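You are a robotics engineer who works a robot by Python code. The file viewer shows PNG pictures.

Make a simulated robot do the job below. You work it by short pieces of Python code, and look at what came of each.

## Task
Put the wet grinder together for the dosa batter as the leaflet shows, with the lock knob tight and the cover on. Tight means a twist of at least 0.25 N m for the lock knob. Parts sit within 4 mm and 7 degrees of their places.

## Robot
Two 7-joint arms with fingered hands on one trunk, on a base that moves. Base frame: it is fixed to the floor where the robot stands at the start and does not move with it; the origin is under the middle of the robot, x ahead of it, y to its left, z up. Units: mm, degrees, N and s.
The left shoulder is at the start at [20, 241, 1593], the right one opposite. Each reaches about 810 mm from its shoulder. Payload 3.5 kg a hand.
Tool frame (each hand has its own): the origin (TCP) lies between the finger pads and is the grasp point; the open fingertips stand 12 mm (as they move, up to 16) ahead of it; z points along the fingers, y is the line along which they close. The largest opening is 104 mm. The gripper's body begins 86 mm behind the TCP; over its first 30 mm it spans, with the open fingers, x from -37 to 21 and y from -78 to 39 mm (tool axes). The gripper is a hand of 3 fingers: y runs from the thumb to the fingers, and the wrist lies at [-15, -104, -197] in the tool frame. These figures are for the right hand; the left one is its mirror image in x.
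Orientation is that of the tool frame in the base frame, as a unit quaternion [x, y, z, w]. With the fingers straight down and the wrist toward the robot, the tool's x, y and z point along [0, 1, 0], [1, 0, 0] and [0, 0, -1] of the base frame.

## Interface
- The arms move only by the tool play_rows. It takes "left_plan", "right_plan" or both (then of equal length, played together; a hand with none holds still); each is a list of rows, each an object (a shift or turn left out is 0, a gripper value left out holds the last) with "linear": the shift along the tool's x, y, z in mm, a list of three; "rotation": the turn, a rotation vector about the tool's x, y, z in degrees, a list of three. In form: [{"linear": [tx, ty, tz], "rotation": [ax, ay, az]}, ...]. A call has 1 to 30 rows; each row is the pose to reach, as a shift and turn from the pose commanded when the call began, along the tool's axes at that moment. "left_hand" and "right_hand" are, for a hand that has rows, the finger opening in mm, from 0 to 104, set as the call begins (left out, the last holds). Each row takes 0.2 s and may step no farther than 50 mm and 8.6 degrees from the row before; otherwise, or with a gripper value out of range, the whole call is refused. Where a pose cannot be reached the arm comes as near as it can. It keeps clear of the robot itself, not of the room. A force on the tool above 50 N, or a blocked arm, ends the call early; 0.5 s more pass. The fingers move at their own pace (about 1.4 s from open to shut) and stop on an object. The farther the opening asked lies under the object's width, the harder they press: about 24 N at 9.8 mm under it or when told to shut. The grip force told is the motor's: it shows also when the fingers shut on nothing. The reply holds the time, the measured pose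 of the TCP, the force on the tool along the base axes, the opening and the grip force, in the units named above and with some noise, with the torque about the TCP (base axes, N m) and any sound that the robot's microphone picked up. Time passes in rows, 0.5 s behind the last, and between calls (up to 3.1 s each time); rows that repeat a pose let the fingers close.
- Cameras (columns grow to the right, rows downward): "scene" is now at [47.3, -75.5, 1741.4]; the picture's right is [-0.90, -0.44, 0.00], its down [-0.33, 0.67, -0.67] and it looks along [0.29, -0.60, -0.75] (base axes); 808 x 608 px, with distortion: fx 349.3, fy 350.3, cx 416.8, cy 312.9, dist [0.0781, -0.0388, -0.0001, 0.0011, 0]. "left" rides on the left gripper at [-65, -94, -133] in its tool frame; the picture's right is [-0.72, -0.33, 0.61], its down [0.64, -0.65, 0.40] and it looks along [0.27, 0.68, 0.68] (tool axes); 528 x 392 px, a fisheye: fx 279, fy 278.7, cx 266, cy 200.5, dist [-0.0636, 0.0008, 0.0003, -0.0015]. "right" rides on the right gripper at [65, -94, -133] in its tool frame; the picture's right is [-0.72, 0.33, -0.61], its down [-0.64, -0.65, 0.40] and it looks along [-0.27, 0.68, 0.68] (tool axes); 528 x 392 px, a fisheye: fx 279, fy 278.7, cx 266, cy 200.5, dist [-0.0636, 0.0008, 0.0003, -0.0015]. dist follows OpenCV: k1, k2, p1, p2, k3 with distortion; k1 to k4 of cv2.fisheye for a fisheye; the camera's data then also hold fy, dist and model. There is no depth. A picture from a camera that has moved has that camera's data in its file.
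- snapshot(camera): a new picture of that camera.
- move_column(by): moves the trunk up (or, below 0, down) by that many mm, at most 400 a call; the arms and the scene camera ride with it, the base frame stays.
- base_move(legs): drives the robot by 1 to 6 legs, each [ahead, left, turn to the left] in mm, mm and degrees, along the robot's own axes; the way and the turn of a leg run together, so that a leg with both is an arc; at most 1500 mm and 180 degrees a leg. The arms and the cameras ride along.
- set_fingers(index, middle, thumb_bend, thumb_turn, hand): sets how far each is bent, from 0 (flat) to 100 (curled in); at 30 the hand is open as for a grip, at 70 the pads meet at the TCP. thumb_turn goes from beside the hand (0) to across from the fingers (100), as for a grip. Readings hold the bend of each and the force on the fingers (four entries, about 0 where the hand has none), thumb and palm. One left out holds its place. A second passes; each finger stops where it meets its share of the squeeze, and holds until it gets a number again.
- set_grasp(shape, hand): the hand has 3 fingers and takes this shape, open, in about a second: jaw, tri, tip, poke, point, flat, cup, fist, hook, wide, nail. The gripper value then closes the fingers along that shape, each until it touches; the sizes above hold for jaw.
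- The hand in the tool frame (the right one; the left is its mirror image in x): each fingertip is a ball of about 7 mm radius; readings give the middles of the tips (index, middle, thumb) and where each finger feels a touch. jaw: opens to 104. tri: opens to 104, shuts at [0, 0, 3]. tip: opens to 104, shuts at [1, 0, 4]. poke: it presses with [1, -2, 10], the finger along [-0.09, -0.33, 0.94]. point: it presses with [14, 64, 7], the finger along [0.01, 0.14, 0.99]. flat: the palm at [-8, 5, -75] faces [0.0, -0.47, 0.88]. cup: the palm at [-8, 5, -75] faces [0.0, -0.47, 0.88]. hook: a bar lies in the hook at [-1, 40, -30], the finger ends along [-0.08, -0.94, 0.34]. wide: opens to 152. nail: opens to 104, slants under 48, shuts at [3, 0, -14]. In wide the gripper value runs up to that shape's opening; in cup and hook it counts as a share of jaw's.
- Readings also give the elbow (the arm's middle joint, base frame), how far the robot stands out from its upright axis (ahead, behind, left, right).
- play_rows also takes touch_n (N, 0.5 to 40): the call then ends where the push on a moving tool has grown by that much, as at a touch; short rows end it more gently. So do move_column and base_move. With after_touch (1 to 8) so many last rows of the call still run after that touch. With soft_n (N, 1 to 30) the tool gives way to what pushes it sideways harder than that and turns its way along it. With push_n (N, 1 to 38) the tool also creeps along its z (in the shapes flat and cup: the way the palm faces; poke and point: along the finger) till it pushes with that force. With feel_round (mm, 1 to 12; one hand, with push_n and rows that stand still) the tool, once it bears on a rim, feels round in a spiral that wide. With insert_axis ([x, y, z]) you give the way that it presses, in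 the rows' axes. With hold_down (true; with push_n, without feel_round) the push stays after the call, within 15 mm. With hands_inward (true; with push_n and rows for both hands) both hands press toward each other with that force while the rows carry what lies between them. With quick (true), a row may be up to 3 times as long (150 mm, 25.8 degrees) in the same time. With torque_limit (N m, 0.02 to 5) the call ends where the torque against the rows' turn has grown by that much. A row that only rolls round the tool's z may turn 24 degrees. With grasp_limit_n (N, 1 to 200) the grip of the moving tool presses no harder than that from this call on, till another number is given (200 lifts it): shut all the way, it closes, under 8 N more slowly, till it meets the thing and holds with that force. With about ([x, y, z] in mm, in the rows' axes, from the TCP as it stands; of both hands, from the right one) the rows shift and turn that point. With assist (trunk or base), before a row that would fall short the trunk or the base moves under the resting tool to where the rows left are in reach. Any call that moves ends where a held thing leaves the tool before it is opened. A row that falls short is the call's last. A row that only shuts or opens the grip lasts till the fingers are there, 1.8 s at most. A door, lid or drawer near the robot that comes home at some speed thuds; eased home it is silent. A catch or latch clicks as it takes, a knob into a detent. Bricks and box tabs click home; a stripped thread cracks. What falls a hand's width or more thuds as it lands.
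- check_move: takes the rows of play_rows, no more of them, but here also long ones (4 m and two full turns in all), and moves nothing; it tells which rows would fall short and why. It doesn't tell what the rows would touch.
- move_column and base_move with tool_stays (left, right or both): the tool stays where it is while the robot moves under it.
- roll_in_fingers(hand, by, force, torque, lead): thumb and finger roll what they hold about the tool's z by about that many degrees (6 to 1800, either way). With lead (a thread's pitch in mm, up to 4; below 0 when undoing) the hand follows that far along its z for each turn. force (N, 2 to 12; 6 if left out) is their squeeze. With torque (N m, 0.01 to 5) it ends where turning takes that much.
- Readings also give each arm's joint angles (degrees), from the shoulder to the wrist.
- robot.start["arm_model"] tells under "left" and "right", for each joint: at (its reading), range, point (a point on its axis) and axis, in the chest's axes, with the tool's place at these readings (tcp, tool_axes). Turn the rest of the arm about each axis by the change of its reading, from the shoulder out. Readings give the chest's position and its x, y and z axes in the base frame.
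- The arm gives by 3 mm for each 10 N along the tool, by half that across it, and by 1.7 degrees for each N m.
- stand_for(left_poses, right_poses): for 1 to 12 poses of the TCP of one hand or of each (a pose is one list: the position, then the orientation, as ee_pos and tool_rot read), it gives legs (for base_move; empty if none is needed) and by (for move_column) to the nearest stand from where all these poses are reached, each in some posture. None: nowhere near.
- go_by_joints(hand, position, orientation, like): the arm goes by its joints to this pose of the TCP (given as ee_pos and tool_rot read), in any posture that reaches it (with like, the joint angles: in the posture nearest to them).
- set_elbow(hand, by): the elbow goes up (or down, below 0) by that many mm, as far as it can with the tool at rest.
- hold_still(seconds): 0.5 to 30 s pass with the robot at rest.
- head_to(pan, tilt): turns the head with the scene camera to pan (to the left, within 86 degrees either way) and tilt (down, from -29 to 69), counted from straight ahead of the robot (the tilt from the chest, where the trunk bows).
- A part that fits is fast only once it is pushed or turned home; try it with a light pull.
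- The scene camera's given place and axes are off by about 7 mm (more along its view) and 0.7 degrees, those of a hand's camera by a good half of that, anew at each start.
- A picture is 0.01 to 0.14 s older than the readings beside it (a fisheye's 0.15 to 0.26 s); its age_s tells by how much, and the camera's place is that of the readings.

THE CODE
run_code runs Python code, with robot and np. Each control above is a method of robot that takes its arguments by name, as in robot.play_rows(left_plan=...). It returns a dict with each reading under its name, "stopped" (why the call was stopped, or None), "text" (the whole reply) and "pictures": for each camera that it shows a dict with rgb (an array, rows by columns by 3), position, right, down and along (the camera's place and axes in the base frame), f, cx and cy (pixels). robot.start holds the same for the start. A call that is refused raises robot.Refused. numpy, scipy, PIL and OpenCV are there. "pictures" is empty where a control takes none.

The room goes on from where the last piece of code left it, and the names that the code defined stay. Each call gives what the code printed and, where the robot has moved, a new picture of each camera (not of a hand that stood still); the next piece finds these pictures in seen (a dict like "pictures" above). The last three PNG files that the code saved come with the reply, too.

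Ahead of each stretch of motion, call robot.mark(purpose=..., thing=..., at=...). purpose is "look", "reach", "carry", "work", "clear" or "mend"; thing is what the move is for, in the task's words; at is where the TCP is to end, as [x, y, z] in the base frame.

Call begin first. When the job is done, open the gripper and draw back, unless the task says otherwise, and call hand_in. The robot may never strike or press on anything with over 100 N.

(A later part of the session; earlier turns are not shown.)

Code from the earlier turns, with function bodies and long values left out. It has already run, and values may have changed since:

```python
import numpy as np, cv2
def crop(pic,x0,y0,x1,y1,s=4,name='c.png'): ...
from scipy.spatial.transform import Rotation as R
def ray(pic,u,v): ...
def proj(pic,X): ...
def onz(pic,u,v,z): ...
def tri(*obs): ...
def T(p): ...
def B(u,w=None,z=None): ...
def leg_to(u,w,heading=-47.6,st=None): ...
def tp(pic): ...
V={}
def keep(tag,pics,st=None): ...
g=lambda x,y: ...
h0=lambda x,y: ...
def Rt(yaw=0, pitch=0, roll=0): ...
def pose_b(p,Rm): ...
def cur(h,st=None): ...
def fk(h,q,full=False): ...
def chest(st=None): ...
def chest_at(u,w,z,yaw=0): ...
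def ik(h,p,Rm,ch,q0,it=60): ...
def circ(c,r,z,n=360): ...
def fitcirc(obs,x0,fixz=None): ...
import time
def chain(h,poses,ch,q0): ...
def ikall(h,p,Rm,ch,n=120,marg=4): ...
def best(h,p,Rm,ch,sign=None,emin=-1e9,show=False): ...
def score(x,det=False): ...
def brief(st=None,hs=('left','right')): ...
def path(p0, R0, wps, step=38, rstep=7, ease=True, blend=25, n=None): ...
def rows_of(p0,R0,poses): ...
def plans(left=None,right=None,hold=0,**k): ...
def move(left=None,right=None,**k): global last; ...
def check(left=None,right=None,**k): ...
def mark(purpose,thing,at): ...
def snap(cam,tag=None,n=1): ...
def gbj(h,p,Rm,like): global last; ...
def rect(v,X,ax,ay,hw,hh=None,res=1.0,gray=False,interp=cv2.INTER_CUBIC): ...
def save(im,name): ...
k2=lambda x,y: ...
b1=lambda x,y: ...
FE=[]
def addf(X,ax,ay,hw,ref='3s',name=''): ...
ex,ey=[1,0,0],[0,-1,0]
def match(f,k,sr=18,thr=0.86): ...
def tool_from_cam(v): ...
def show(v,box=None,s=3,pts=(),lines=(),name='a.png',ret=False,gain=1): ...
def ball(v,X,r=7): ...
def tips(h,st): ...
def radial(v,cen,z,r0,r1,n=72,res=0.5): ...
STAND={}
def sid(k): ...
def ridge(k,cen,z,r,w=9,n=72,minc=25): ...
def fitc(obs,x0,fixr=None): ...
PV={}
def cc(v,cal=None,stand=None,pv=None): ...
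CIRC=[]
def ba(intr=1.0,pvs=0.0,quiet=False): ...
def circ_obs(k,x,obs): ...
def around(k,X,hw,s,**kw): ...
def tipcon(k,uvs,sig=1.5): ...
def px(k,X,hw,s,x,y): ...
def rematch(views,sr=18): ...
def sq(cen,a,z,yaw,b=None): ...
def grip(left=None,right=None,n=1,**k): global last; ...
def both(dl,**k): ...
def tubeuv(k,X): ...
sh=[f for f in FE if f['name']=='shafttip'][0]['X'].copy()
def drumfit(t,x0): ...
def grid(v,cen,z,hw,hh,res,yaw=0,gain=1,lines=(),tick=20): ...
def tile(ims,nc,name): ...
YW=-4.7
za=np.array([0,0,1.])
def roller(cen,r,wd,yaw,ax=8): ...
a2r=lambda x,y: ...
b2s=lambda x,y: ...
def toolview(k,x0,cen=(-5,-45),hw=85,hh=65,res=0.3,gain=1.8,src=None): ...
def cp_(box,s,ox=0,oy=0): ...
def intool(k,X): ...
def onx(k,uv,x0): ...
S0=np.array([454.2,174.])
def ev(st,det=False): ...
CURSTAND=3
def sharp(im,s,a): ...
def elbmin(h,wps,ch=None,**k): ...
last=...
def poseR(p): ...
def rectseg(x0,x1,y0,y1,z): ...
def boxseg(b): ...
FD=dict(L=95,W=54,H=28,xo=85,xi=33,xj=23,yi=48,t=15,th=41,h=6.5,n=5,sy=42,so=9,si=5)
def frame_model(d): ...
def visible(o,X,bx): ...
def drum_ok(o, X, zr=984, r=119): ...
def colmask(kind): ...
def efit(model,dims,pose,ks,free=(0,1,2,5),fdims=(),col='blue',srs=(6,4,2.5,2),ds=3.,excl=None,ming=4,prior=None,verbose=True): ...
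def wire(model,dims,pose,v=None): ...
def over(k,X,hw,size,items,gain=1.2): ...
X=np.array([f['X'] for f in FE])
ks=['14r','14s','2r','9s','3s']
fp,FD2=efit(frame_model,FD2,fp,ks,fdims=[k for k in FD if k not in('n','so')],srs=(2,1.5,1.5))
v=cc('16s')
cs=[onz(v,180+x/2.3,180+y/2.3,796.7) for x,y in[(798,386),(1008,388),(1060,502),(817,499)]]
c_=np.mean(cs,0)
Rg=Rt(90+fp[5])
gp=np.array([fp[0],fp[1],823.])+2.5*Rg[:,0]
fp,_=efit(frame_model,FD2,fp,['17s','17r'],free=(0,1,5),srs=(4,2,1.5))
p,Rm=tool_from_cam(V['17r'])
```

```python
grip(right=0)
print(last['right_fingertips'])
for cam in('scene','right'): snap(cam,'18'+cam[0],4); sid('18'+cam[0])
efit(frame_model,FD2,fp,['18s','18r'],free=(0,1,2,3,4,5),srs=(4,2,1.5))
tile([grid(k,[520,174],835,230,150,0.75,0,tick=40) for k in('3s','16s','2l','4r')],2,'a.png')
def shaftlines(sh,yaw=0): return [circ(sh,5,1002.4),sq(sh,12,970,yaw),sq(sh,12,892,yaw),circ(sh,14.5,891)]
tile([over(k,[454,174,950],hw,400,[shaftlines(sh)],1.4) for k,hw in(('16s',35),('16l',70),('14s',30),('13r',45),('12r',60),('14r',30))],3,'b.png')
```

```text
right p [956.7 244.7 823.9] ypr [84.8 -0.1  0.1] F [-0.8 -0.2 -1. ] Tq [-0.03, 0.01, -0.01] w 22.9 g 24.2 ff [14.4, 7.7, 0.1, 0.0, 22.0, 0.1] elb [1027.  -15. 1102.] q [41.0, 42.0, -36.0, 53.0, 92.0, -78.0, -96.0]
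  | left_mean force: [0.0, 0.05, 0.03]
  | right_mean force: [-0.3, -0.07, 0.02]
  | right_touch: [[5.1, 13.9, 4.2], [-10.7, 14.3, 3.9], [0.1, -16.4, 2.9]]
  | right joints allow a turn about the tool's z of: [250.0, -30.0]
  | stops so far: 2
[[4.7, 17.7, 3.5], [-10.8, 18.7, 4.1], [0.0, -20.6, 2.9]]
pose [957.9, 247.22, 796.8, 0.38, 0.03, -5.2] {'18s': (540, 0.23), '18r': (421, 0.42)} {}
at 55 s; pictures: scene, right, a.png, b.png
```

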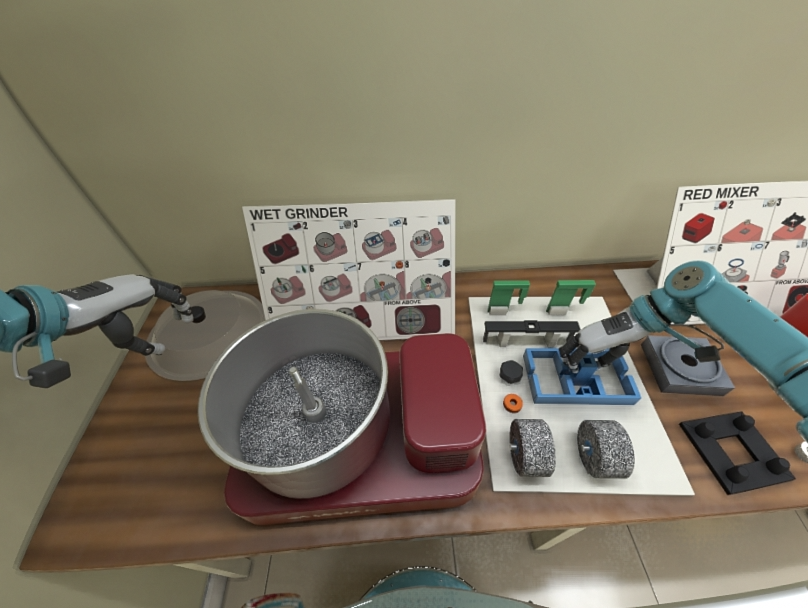

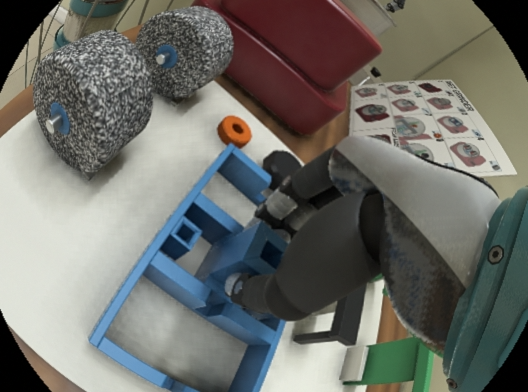

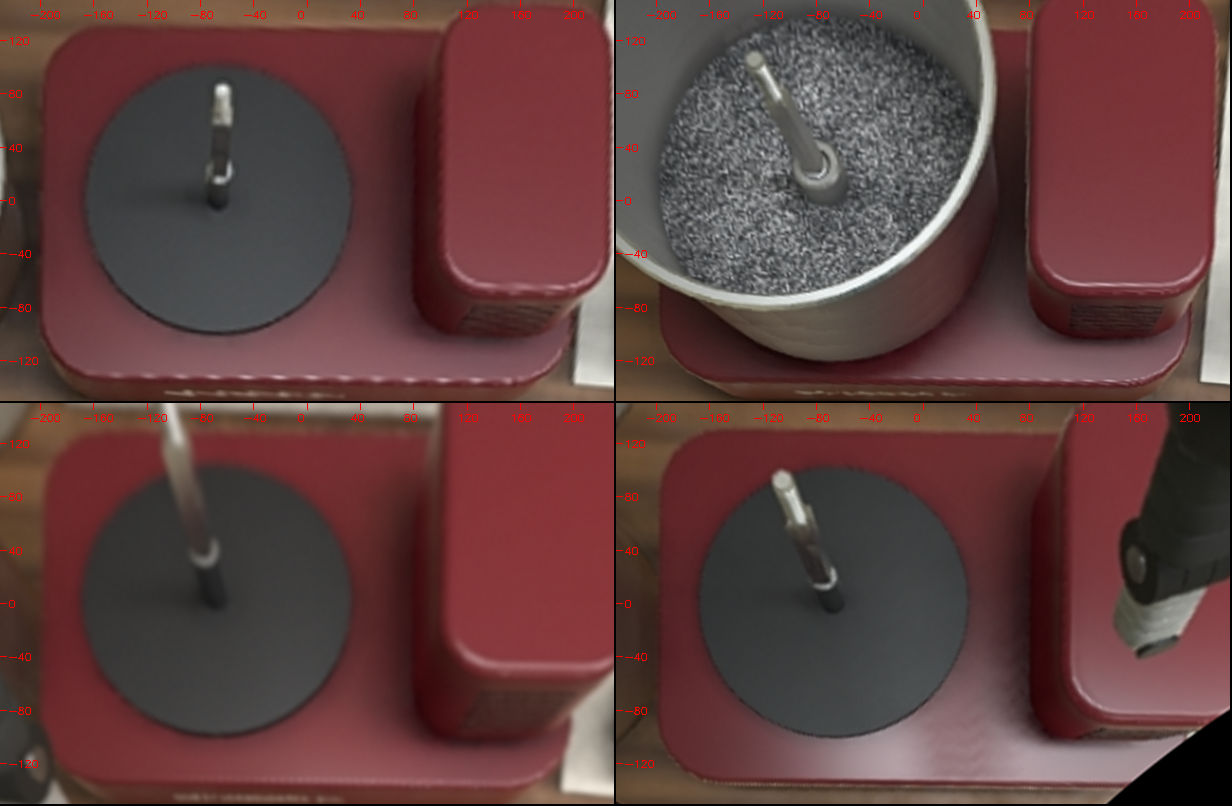

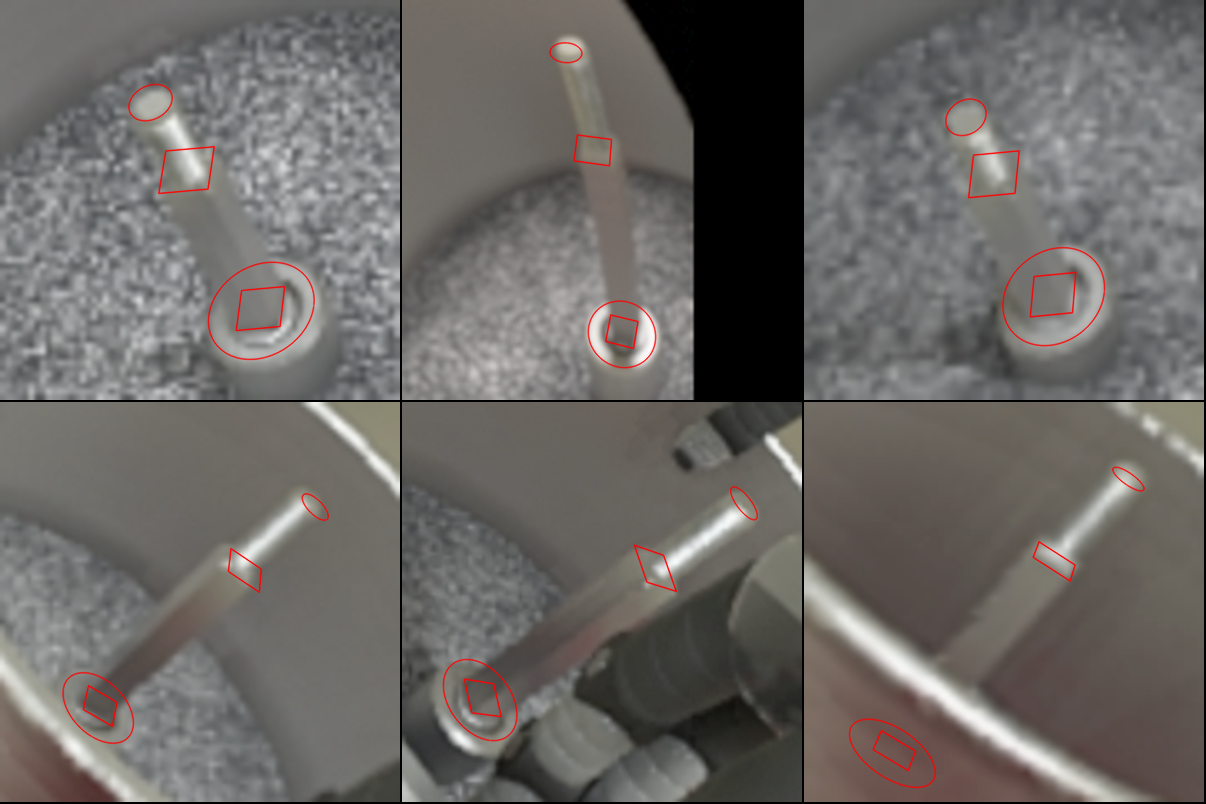

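```python
p,Rm=cur('right');Rp=Rt(89.5)
Rw=[(p+[-5,-3,110],Rm),([835,215,1040],Rt(86.5)),([700,190,1073],Rt(88)),([453.5,172,1071],Rp)]
r=check(right=Rw,step=35,blend=35)
if 'every row is in reach' in r['text']:
    mark('carry','blue roller holder',[453.5,172,947])
    move(right=Rw,step=35,blend=35,hold=1)
    for cam in('scene','left','right'): snap(cam,'19'+cam[0],4); sid('19'+cam[0])
    p,Rm=tool_from_cam(V['19r']); g0=[p[0]+.8,p[1]+1.9,p[2]-26.5,0,0,-.5]; print(p)
    f19,_=efit(frame_model,FD2,g0,['19s','19r','19l'],free=(0,1,2,3,4,5),srs=(5,3,2,1.5))
    for k in('19s','19r','19l'): efit(frame_model,FD2,f19,[k],free=(0,1),srs=(3,2,1.5))
    tile([over(k,[454,174,1010],hw,600,[(frame_model,FD2,f19),shaftlines(sh)]) for k,hw in(('19s',100),('19r',150),('19l',130))],2,'a.png')
```

```text
21 rows: every row is in reach
right fingertips at the last pose, as now bent (base frame): [[470.0, -753.0, 1067.0], [481.0, -765.0, 1067.0], [444.0, -783.0, 1068.0]]
right p [ 455.2  173.9 1071. ] ypr [89.3  0.1 -0.2] F [-0.  -0.9 -1.8] Tq [0.04, -0.01, 0.02] w 22.2 g 24.1 ff [14.1, 8.1, 0.0, 0.0, 22.3, 0.0] elb [ 801.  102. 1156.] q [68.0, -2.0, -60.0, 88.0, 67.0, -81.0, -12.0]
  | right_touch: [[4.5, 13.5, 4.8], [-10.6, 13.9, 4.2], [-0.7, -16.7, 3.1]]
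  | right joints allow a turn about the tool's z of: [120.0, -60.0]
  | stops so far: 2
[ 454.5  175.9 1069.6]
pose [455.75, 179.07, 1043.53, -0.41, 0.14, -0.14] {'19s': (535, 0.47), '19r': (399, 0.36), '19l': (131, 0.51)} {}
pose [456.07, 177.3, 1043.53, -0.41, 0.14, -0.14] {'19s': (583, 0.35)} {}
pose [455.56, 179.23, 1043.53, -0.41, 0.14, -0.14] {'19r': (400, 0.33)} {}
pose [456.4, 178.71, 1043.53, -0.41, 0.14, -0.14] {'19l': (143, 0.39)} {}
at 59 s; pictures: scene, right, a.png
```

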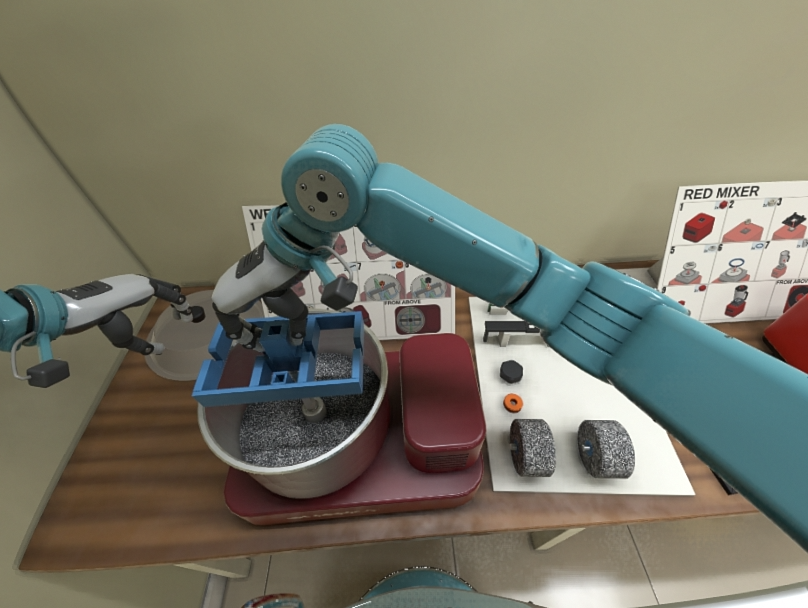

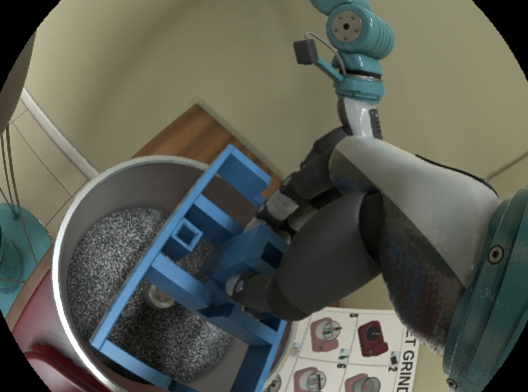

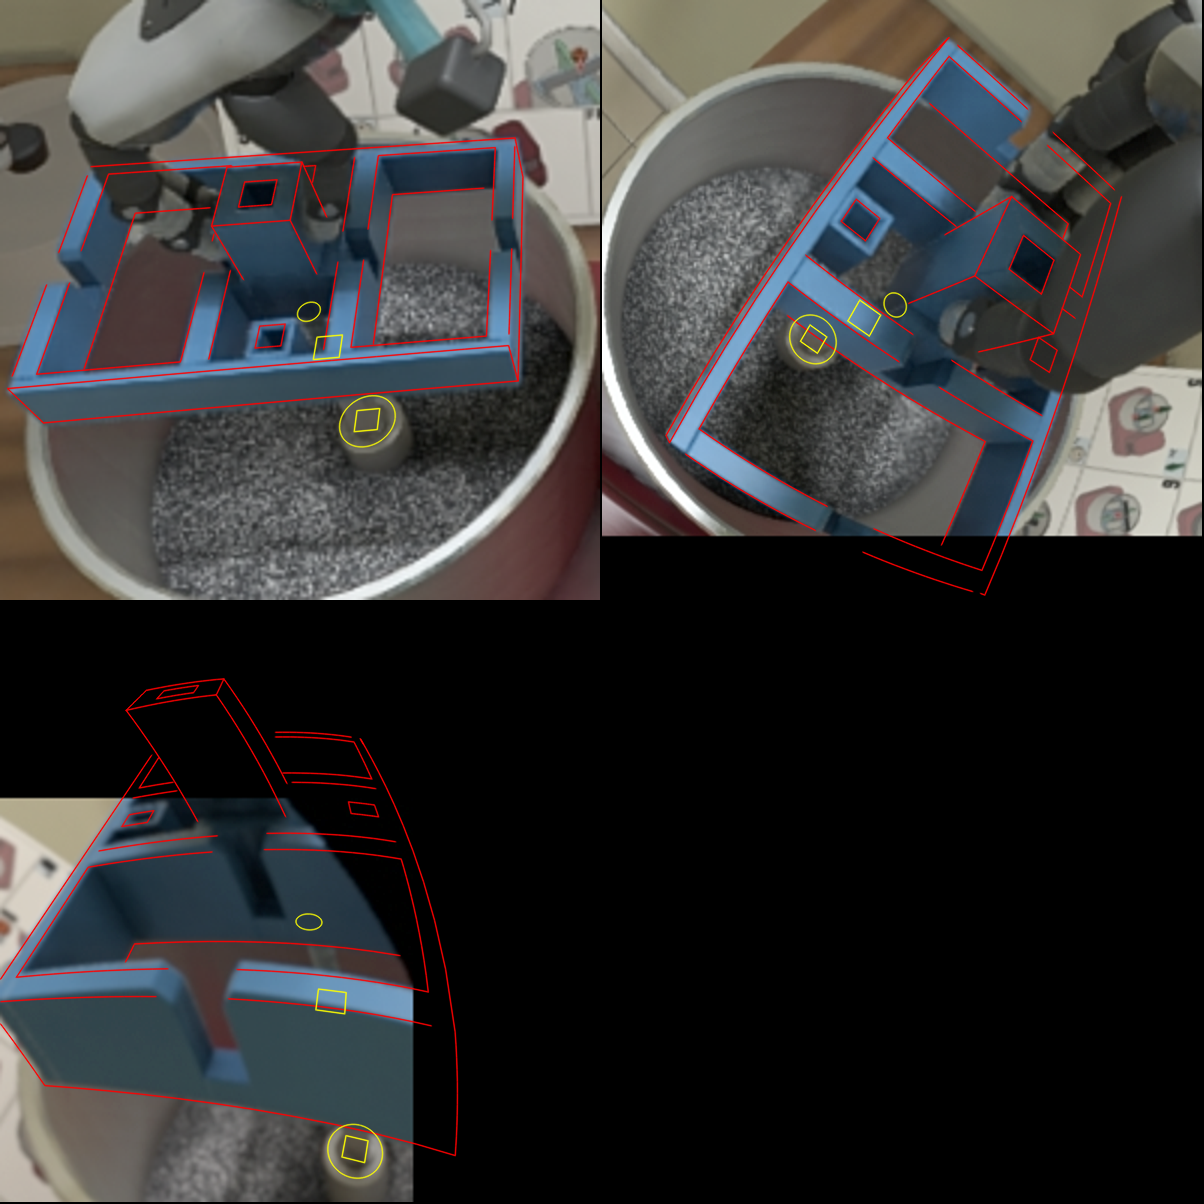

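```python
STAND.clear()
for k in V: V[k]['stand']=CURSTAND
def sid(k): V[k]['stand']=CURSTAND; return CURSTAND
FE[:]=[f for f in FE if f['name'] not in('tower','tower2','lidknob')]
for f in FE:
    if f['name']=='tube': f['manual']=True
xr=np.array([454.3,174.2,123.5,979.8]); ob2={}
for k in('13s','13r','13l','14s','14l','14r','16s','16l','19r','19s'):
    o=ridge(k,xr[:2],xr[3],xr[2],minc=12); o=[p for p in o if abs(np.linalg.norm(onz(*p,xr[3])[:2]-xr[:2])-xr[2])<4]
    if len(o)>8: ob2[k]=circ_obs(k,xr,o[::2])
CIRC.append(dict(x=xr,obs=ob2))
for a in range(0,360,45): addf([454+62*np.cos(np.radians(a)),174+62*np.sin(np.radians(a)),858],ex,ey,20,ref='16s',name='floor')
nv=['13s','14s','14l','13l','13r','16s','16l','16r','19s','19r','19l']
for f in FE:
    if f.get('manual'): continue
    f['obs'][f['ref']]=f['uv']
    for k in nv:
        if k==f['ref'] or (k in f['obs']): continue
        m=match(f,k,7,thr=0.6 if f['name']=='floor' else 0.88)
        if m is not None: f['obs'][k]=m
t0=time.time();ba(0,1.0);print(time.time()-t0)
print([(f['X'],list(f['obs'])) for f in FE if f['name'] in('floor','shafttip')])
print({k:PV[k].round(2).tolist() for k in nv if k in PV})
f19,_=efit(frame_model,FD2,f19,['19s','19r','19l'],free=(0,1,2,3,4,5),srs=(3,2,1.5))
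for k in('19s','19r','19l'): efit(frame_model,FD2,f19,[k],free=(0,1),srs=(3,2,1.5))
```

```text
cost 407.3 {'0r': 0.22, '0s': 0.08, '13l': 0.25, '13r': 0.16, '13s': 0.18, '14l': 0.11, '14r': 0.12, '14s': 0.39, '16l': 0.28, '16r': 0.14, '16s': 0.18, '19l': 0.09, '19r': 0.1, '19s': 0.23, '1l': 0.15, '1r': 0.15, '1s': 0.07, '2l': 0.14, '2r': 0.13, '3l': 0.08, '3s': 0.08, '4r': 0.12, '5l': 0.05, '5r': 0.1, '5s': 0.08, '6l': 0.01, '6r': 0.45, '6s': 0.14, '9l': 0.24, '9r': 0.17, '9s': 0.09, 'c03s': 0.13, 'c01s': 0.13, 'c00s': 0.08, 'c04r': 0.11, 'c03l': 0.17, 'c05l': 0.08, 'c05r': 0.26, 'c06s': 0.22, 'c06r': 0.16, 'c06l': 0.27, 'c113s': 0.23, 'c113r': 0.39, 'c113l': 0.52, 'c114s': 0.28, 'c114l': 0.37, 'c114r': 0.2, 'c116s': 0.35, 'c116l': 0.24, 'c119r': 0.21, 'c119s': 0.31}
scene [2.53, 2.38, 4.9, 0.05, -0.44, 0.47, -0.0, 0.0, -0.0, 0.0] +- [0.9, 0.9, 1.1, 0.1, 0.1, 0.1, 0.0, 0.0, 0.0, 0.0]
left [-0.61, -1.39, 0.43, -0.16, -0.02, 0.36, 0.0, 0.0, 0.0, 0.0] +- [0.7, 0.6, 0.9, 0.1, 0.1, 0.1, 0.0, 0.0, 0.0, 0.0]
right [3.61, 0.97, 5.92, 0.48, 0.06, 0.03, 0.0, -0.0, 0.0, -0.0] +- [0.8, 0.7, 0.9, 0.1, 0.1, 0.1, 0.0, 0.0, 0.0, 0.0]
{} [array([176. , 171.3, 123.5, 896.9]), array([454.5, 174.2, 123.4, 979.6])]
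19.896770238876343
[(array([ 454.2,  173.5, 1002.9]), ['3s', '4r', '2l', '0s', '1s']), (array([515.4, 172.7, 861.6]), ['16s', '13s', '14s', '14l']), (array([497.4, 215.9, 862. ]), ['16s', '13s', '14s', '14l', '16l']), (array([454.1, 234. , 862.3]), ['16s', '14s', '14l', '13l', '16l']), (array([410.2, 217.8, 858. ]), ['16s']), (array([392.8, 172.2, 862.4]), ['16s', '13s', '14s', '13l', '19s']), (array([408.6, 131.4, 855.8]), ['16s', '14s', '19s']), (array([460.5, 102.8, 882.4]), ['16s', '14s', '19s']), (array([502.6, 119.7, 883.3]), ['16s', '14s', '19s'])]
{'13s': [-0.06, 0.26, -0.65, 0.04, -0.02, 0.0], '14s': [-0.16, 0.18, -0.28, 0.03, -0.03, 0.03], '14l': [-1.24, 2.37, -0.37, 0.1, 0.01, -0.16], '13l': [0.22, 0.09, -0.94, -0.13, -0.03, 0.12], '13r': [-0.28, 2.72, 0.44, 0.24, -0.21, -0.34], '16s': [0.05, 0.06, 0.09, 0.04, -0.07, 0.02], '16l': [-1.85, 0.53, 0.43, -0.07, 0.14, 0.07], '16r': [-0.02, -0.31, 1.35, 0.01, -0.04, 0.04], '19s': [-0.6, 0.59, 0.67, 0.05, -0.01, -0.01], '19r': [-1.25, 0.06, -1.44, 0.03, 0.11, -0.16], '19l': [-0.19, 0.5, -0.12, -0.16, -0.01, -0.01]}
pose [455.64, 178.21, 1042.95, 0.39, 0.43, -0.09] {'19s': (584, 0.46), '19r': (374, 0.48), '19l': (145, 0.33)} {}
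pose [455.28, 177.47, 1042.95, 0.39, 0.43, -0.09] {'19s': (584, 0.3)} {}
pose [456.66, 178.33, 1042.95, 0.39, 0.43, -0.09] {'19r': (398, 0.42)} {}
pose [455.83, 178.09, 1042.95, 0.39, 0.43, -0.09] {'19l': (146, 0.35)} {}
at 59 s; pictures: none, as the robot has not moved
```

```python
def rel(h,dl,drot=None,**k):
    p,Rm=cur(h); Rn=Rm if drot is None else R.from_rotvec(drot,degrees=True).as_matrix()@Rm
    return move(**{h:[(p+np.array(d,float),Rn) for d in dl]},**k)
def look(t,cams='slr',n=4):
    for c_ in cams: snap({'s':'scene','l':'left','r':'right'}[c_],t+c_,n); sid(t+c_)
rel('right',[[-1.5,-4.1,-4],[-1.5,-4.1,-34]],drot=[0,0,-.3],step=4,blend=1,touch_n=4)
look('20')
dp=tool_from_cam(V['20r'])[0]-tool_from_cam(V['19r'])[0];print(dp)
f20,_=efit(frame_model,FD2,f19+np.r_[dp,0,0,-.3],['20s','20r','20l'],free=(0,1,2,3,4,5),srs=(4,2,1.5))
for k in('20s','20r','20l'): efit(frame_model,FD2,f20,[k],free=(0,1),srs=(3,2,1.5))
```

```text
right p [ 453.   170.9 1037.1] ypr [89.3  0.2 -0.2] F [-0.2  0.2 -1.9] Tq [0.01, -0.01, -0.02] w 22.2 g 24.8 ff [14.2, 8.2, 0.0, 0.0, 22.3, 0.1] elb [ 812.   97. 1149.] q [67.0, 0.0, -66.0, 88.0, 67.0, -74.0, -12.0]
  | right_touch: [[5.3, 14.8, 4.5], [-11.4, 14.3, 4.6], [-0.8, -16.5, 2.7]]
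  | right joints allow a turn about the tool's z of: [120.0, -60.0]
  | stops so far: 2
[ -1.8  -5.2 -33. ]
pose [454.33, 173.57, 1011.09, -0.13, 0.52, -0.2] {'20s': (569, 0.3), '20r': (417, 0.37), '20l': (165, 0.56)} {}
pose [454.73, 173.36, 1011.09, -0.13, 0.52, -0.2] {'20s': (574, 0.29)} {}
pose [454.08, 173.6, 1011.09, -0.13, 0.52, -0.2] {'20r': (409, 0.28)} {}
pose [454.56, 174.5, 1011.09, -0.13, 0.52, -0.2] {'20l': (179, 0.41)} {}
at 62 s; pictures: scene, right
```

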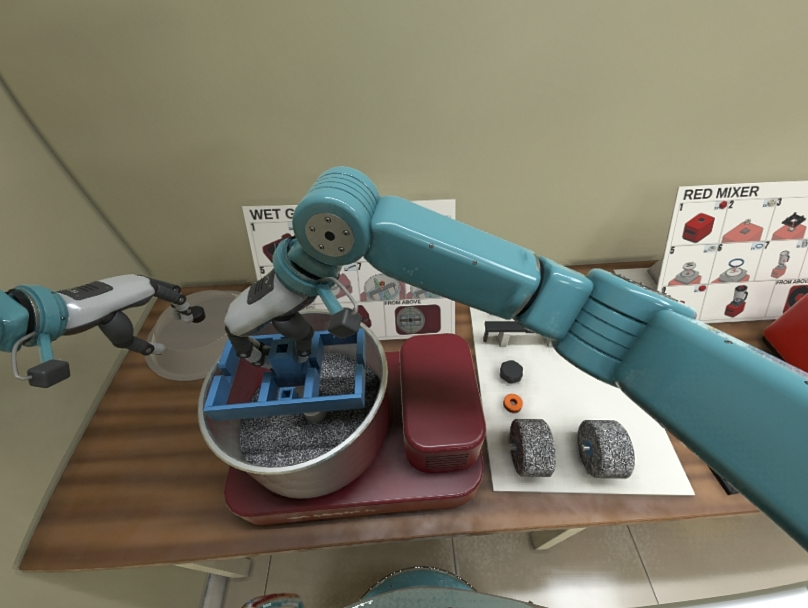

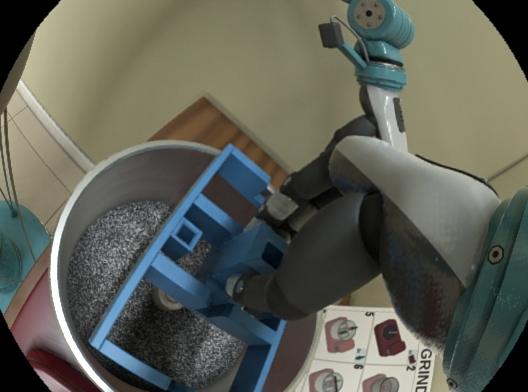

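```python
rel('right',[[-0.1,0.2,-5],[-0.1,0.2,-97]],step=5,blend=1,touch_n=6)
look('21')
dp=tool_from_cam(V['21r'])[0]-tool_from_cam(V['20r'])[0];print(dp)
f21,_=efit(frame_model,FD2,f20+np.r_[dp,0,0,0],['21s','21r','21l'],free=(0,1,2,3,4,5),srs=(4,2,1.5))
```

```text
STOPPED: stopped in row 21 (right hand): the force on the tool changed by as much as was asked; the commanded pose now lies on the row's line, as far along as the tool got
right p [454.5 169.7 948.7] ypr [88.7  0.2 -0.1] F [-0.3 -0.7 -0.9] Tq [-0.01, -0.04, 0.02] w 22.7 g 24.1 ff [14.6, 7.7, 0.0, 0.1, 22.9, 0.1] elb [ 818.   77. 1111.] q [58.0, 1.0, -70.0, 83.0, 62.0, -66.0, -18.0]
  | right_touch: [[5.8, 14.9, 4.1], [-11.4, 13.8, 3.4], [0.1, -15.4, 2.6]]
  | right joints allow a turn about the tool's z of: [90.0, -60.0]
  | stops so far: 2
  | stopped in row 21 (right hand): the force on the tool changed by as much as was asked; the commanded pose now lies on the row's line, as far along as the tool got
[  0.7   0.2 -88.2]
pose [454.73, 173.22, 922.52, 0.12, 0.25, -1.66] {'21s': (397, 0.43), '21r': (400, 0.38), '21l': (177, 0.31)} {}
at 67 s; pictures: scene, right
```

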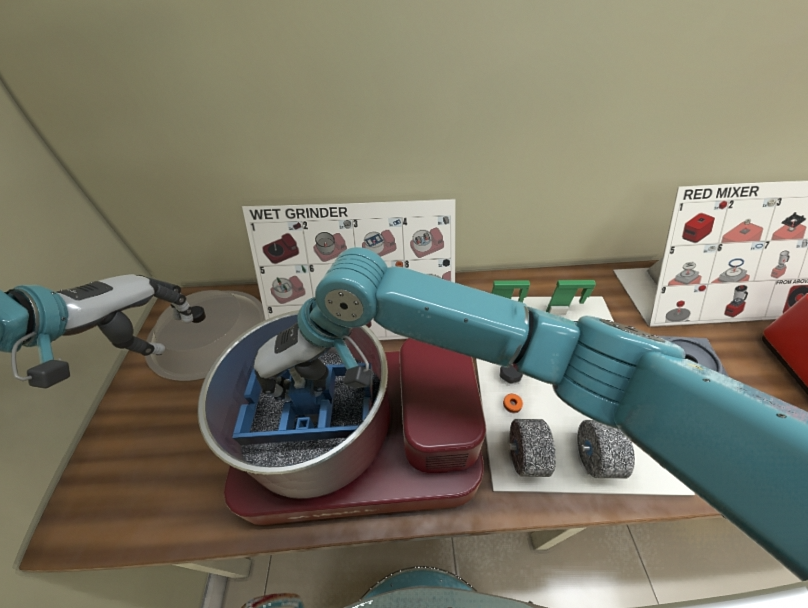

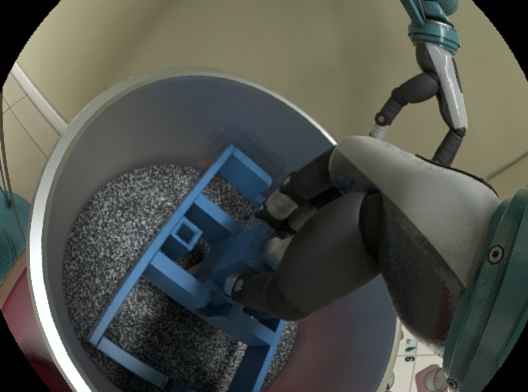

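```python
mark('clear','blue roller holder',[470,170,1040])
grip(right=44)
look('22')
f22,_=efit(frame_model,FD2,f21,['22s','22r','22l'],free=(0,1,2,3,4,5),srs=(4,2,1.5))
R1=[806.5,103,814];R2=[928,93,814]
ln=roller(R1,45,48,-5,9)+roller(R2,45,48,-5,9)
tile([over(k,X,hw,420,[ln]) for X in(R2,R1) for k,hw in(('17r',85),('14r',45),('16s',40))],3,'a.png')
```

```text
right p [454.3 169.9 948.2] ypr [88.7  0.2 -0.1] F [0.8 0.5 0.2] Tq [0.0, -0.03, -0.02] w 43.2 g 0.0 ff [0.1, 0.0, 0.1, 0.0, 0.1, 0.0] elb [ 815.   76. 1109.] q [58.0, 1.0, -70.0, 83.0, 62.0, -66.0, -18.0]
  | left_mean force: [0.08, 0.08, -0.1]
  | right_mean force: [-0.36, 0.35, -0.3]
  | right joints allow a turn about the tool's z of: [90.0, -60.0]
  | stops so far: 2
pose [454.55, 173.33, 922.33, 0.13, 0.41, -1.3] {'22s': (387, 0.46), '22r': (389, 0.36), '22l': (171, 0.36)} {}
at 68 s; pictures: scene, right, a.png
```

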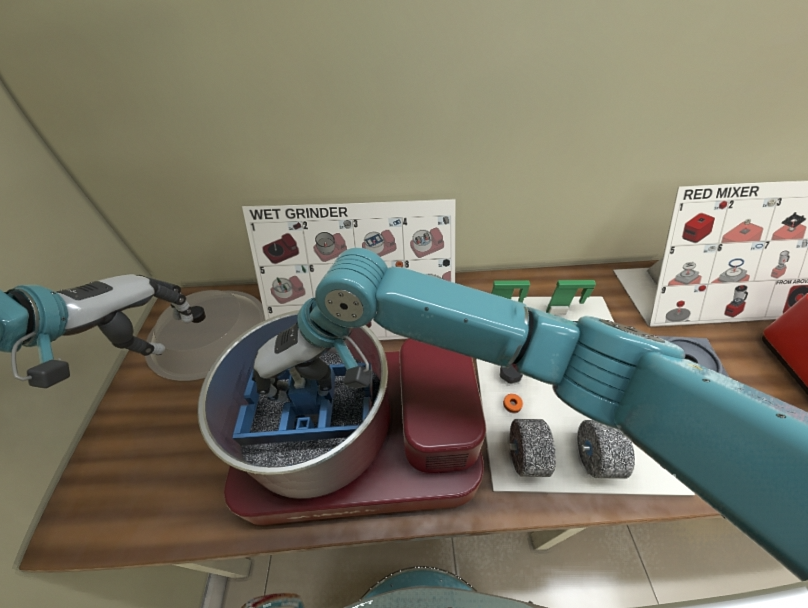

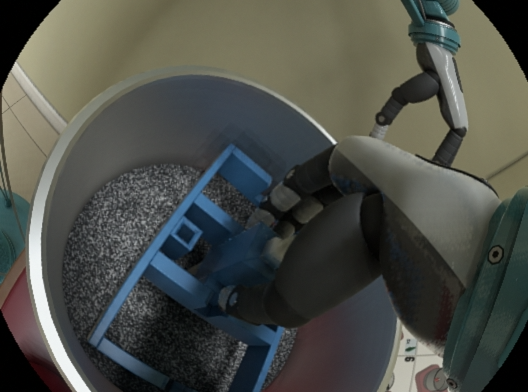

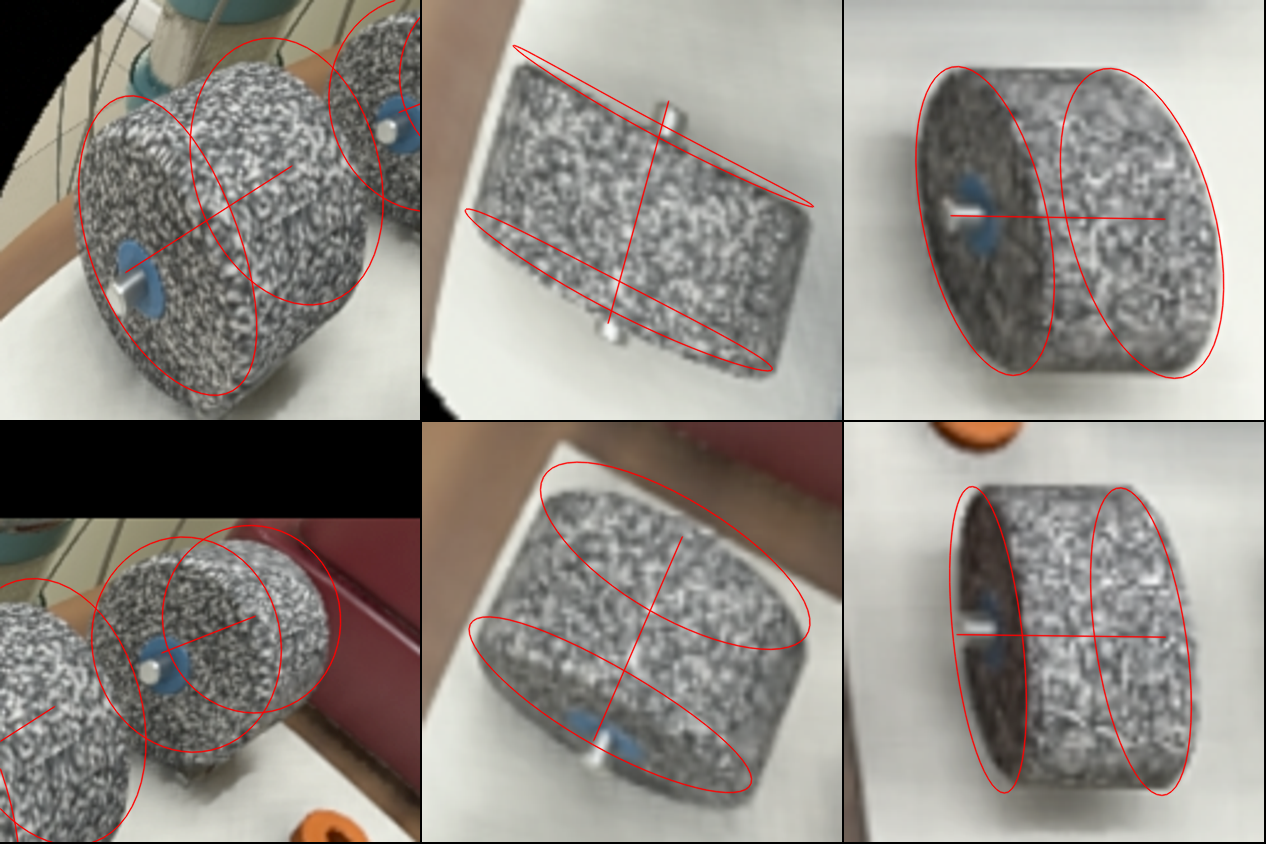

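```python
def pk(k,X,hw,size,x,y,ox=0,oy=0):
    uv=proj(cc(k),X)[0];s=size/(2*hw);return (cc(k),int(uv[0]-hw)+(x-ox+.5)/s-.5,int(uv[1]-hw)+(y-oy+.5)/s-.5)
r2r=tri(pk('17r',R2,85,420,118,300),pk('14r',R2,45,420,610,335,422));print(r2r)
r2l=tri(pk('16s',R2,40,420,947,212,844),pk('14r',R2,45,420,669,108,422));print(r2l)
r1r=tri(pk('17r',R1,85,420,148,672,0,422),pk('14r',R1,45,420,595,760,422,422));print(r1r)
print(onz(*pk('16s',R1,40,420,960,627,844,422),r1r[0][2]))
R2=np.array([929,95.3,811]);R1=np.array([808.8,106.2,811])
ln=roller(R1,44,48,-5.2,9)+roller(R2,44,48,-5.2,9)
tile([over(k,X,hw,420,[ln]) for X in(R2,R1) for k,hw in(('17r',85),('14r',45),('16s',40))],3,'a.png')
def planeview(k,X,ax,ay,hw,hh,res,gain=1.5,tick=10):
    im=np.clip(rect(cc(k),X,ax,ay,hw,hh,res),0,255);im=(255*(im/255.)**(1/gain)).astype(np.uint8).copy()
    for t in np.arange(-(hw//tick)*tick,hw+1,tick):
        x=int(round((t+hw)/res));cv2.line(im,(x,0),(x,6),(255,0,0),1);cv2.putText(im,str(int(t)),(x-10,18),0,0.35,(255,0,0),1)
    for t in np.arange(-(hh//tick)*tick,hh+1,tick):
        y_=int(round((hh-t)/res));cv2.line(im,(0,y_),(6,y_),(255,0,0),1);cv2.putText(im,str(int(t)),(8,y_+4),0,0.35,(255,0,0),1)
    return im
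Rf=poseR(f19);Rf2=poseR(f20)
tile([planeview('19l',f19[:3]+Rf@[-95.5,0,0],-Rf[:,1],-Rf[:,2],30,35,0.15),planeview('20l',f20[:3]+Rf2@[-95.5,0,0],-Rf2[:,1],-Rf2[:,2],30,35,0.15),planeview('20l',f20[:3]+Rf2@[-32.8,0,0],-Rf2[:,1],-Rf2[:,2],30,35,0.15)],3,'b.png')
```

```text
(array([964.6,  91.2, 807.1]), [0.3, 0.3])
(array([896.4,  97.2, 811.1]), [0.8, 0.8])
(array([843. , 101.4, 806.4]), [0.8, 0.8])
[777.5 110.5 806.4]
at 68 s; pictures: a.png, b.png
```

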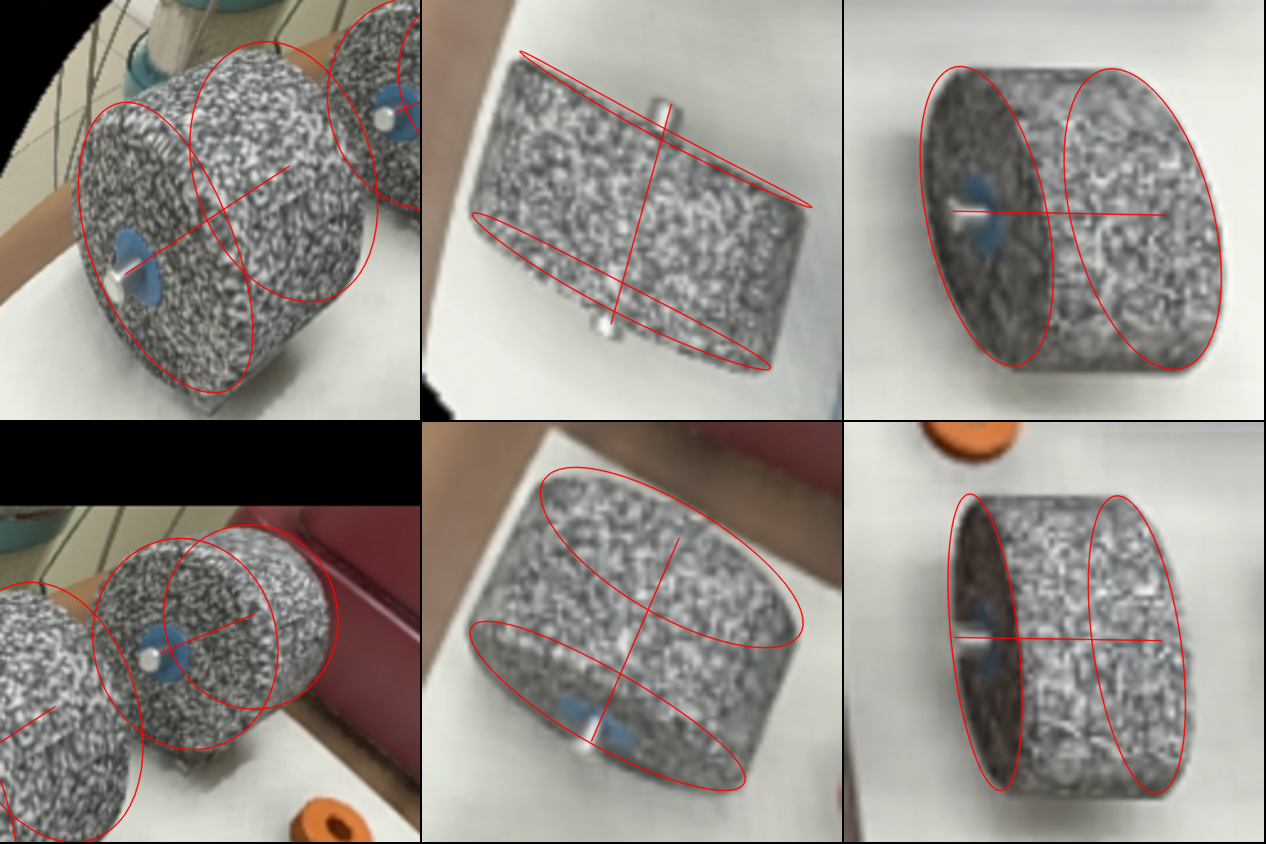

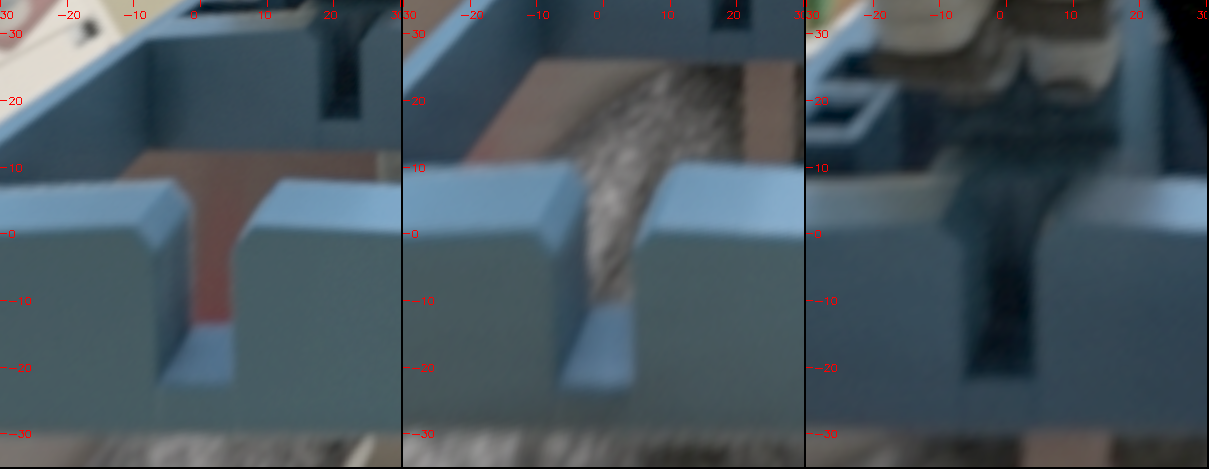

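```python
a5=np.array([np.cos(np.radians(-5.2)),np.sin(np.radians(-5.2)),0]);b5=np.array([-a5[1],a5[0],0])
R2=np.array([930.3,94.3,808.5]);R1=np.array([809.6,105,808.5])
ims=[]
for k,X in(('18r',R2),('16r',R2),('18r',R1),('16r',R1)):
    im=planeview(k,X+a5*24,b5,-za,56,56,0.2,1.2); cv2.circle(im,(280,280),220,(255,0,0),1); ims.append(im)
tile(ims,2,'a.png')
```

```text
at 68 s; pictures: a.png
```

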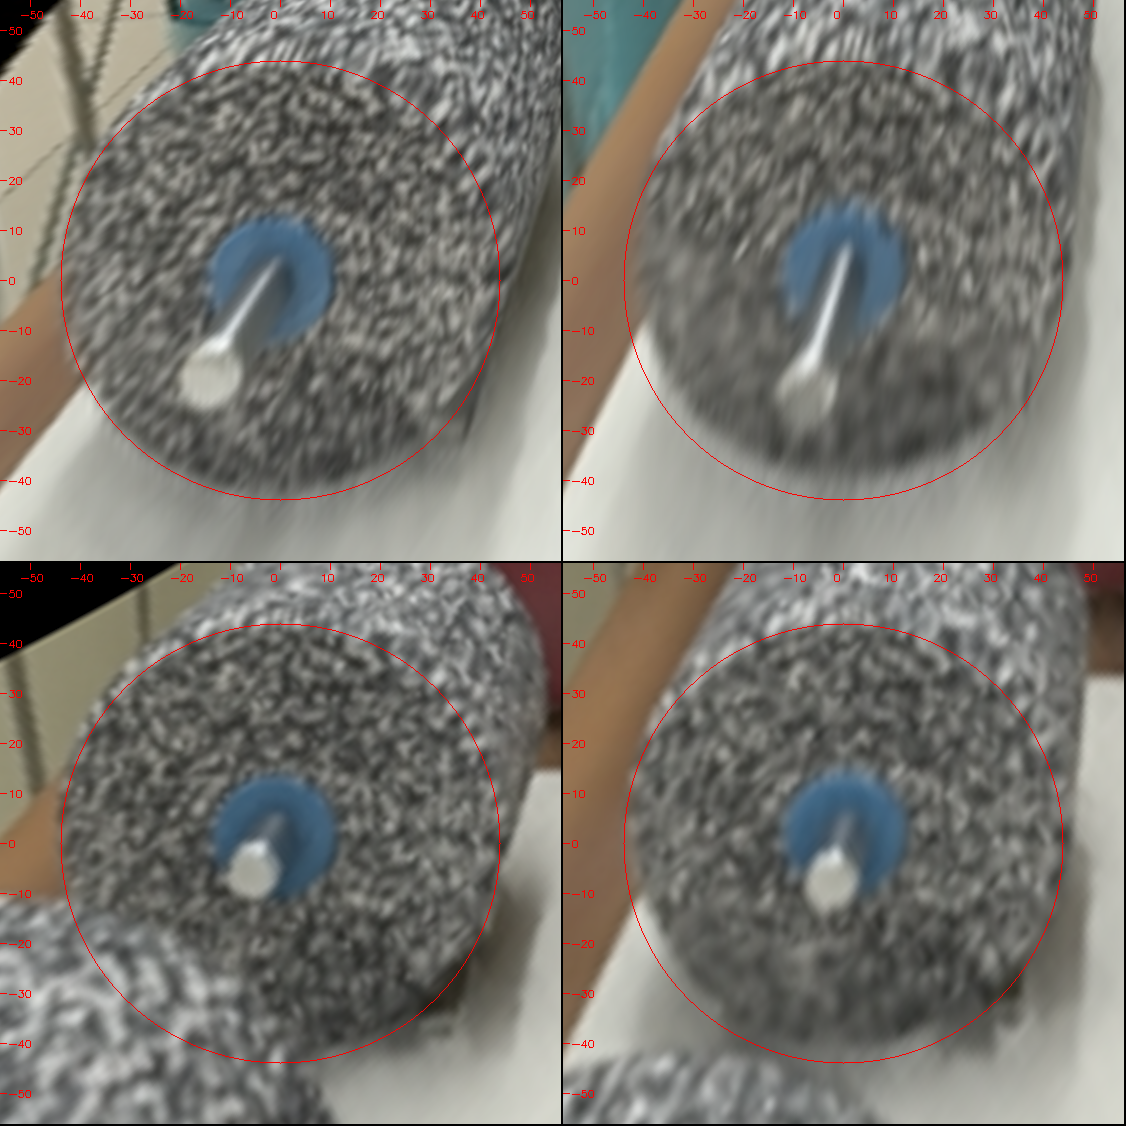

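```python
R2=np.array([930.3,94.3,810.]);R1=np.array([809.6,105,810.])
Rg=Rt(90-5.2,2); g2=R2+[0,0,35.5]+2.0*Rg[:,0]
p,Rm=cur('right')
Rw=[(p+[0,0,90],Rm),([640,150,1040],Rt(88,1)),([880,100,965],Rg),(g2+[0,0,45],Rg)]
mark('clear','blue roller holder',p+[0,0,90])
r=check(right=Rw,step=38,blend=22)
if 'every row is in reach' in r['text']:
    mark('reach','right roller stone',g2)
    move(right=Rw,step=38,blend=22,right_hand=62,hold=1)
    look('23')
    f23,_=efit(frame_model,FD2,f22,['23s','23l'],free=(0,1,2,3,4,5),srs=(3,2,1.5))
    ln=roller(R1,43,46,-5.2,11.5)+roller(R2,43,46,-5.2,11.5)
    tile([over('23r',R2,90,600,[ln]),over('23s',[880,100,820],75,600,[ln]),over('23s',[454,174,930],90,600,[(frame_model,FD2,f23)]),over('23l',[454,174,930],110,600,[(frame_model,FD2,f23)])],2,'a.png')
```

```text
18 rows: every row is in reach
right fingertips at the last pose, as now bent (base frame): [[75.0, -1008.0, 887.0], [86.0, -1022.0, 887.0], [32.0, -1048.0, 886.0]]
right p [929.2  94.2 888.6] ypr [85.1  2.  -0.2] F [0.  0.5 0.2] Tq [0.0, 0.0, -0.02] w 61.5 g 0.0 ff [0.0, 0.1, 0.1, 0.1, 0.0, 0.0] elb [1134. -135. 1205.] q [17.0, 79.0, -42.0, 107.0, 112.0, -52.0, -82.0]
  | right joints allow a turn about the tool's z of: [30.0, -150.0]
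  | stops so far: 2
pose [454.52, 172.59, 922.28, 0.34, 0.28, -1.5] {'23s': (596, 0.25), '23l': (313, 0.51)} {}
at 72 s; pictures: scene, right, a.png
```

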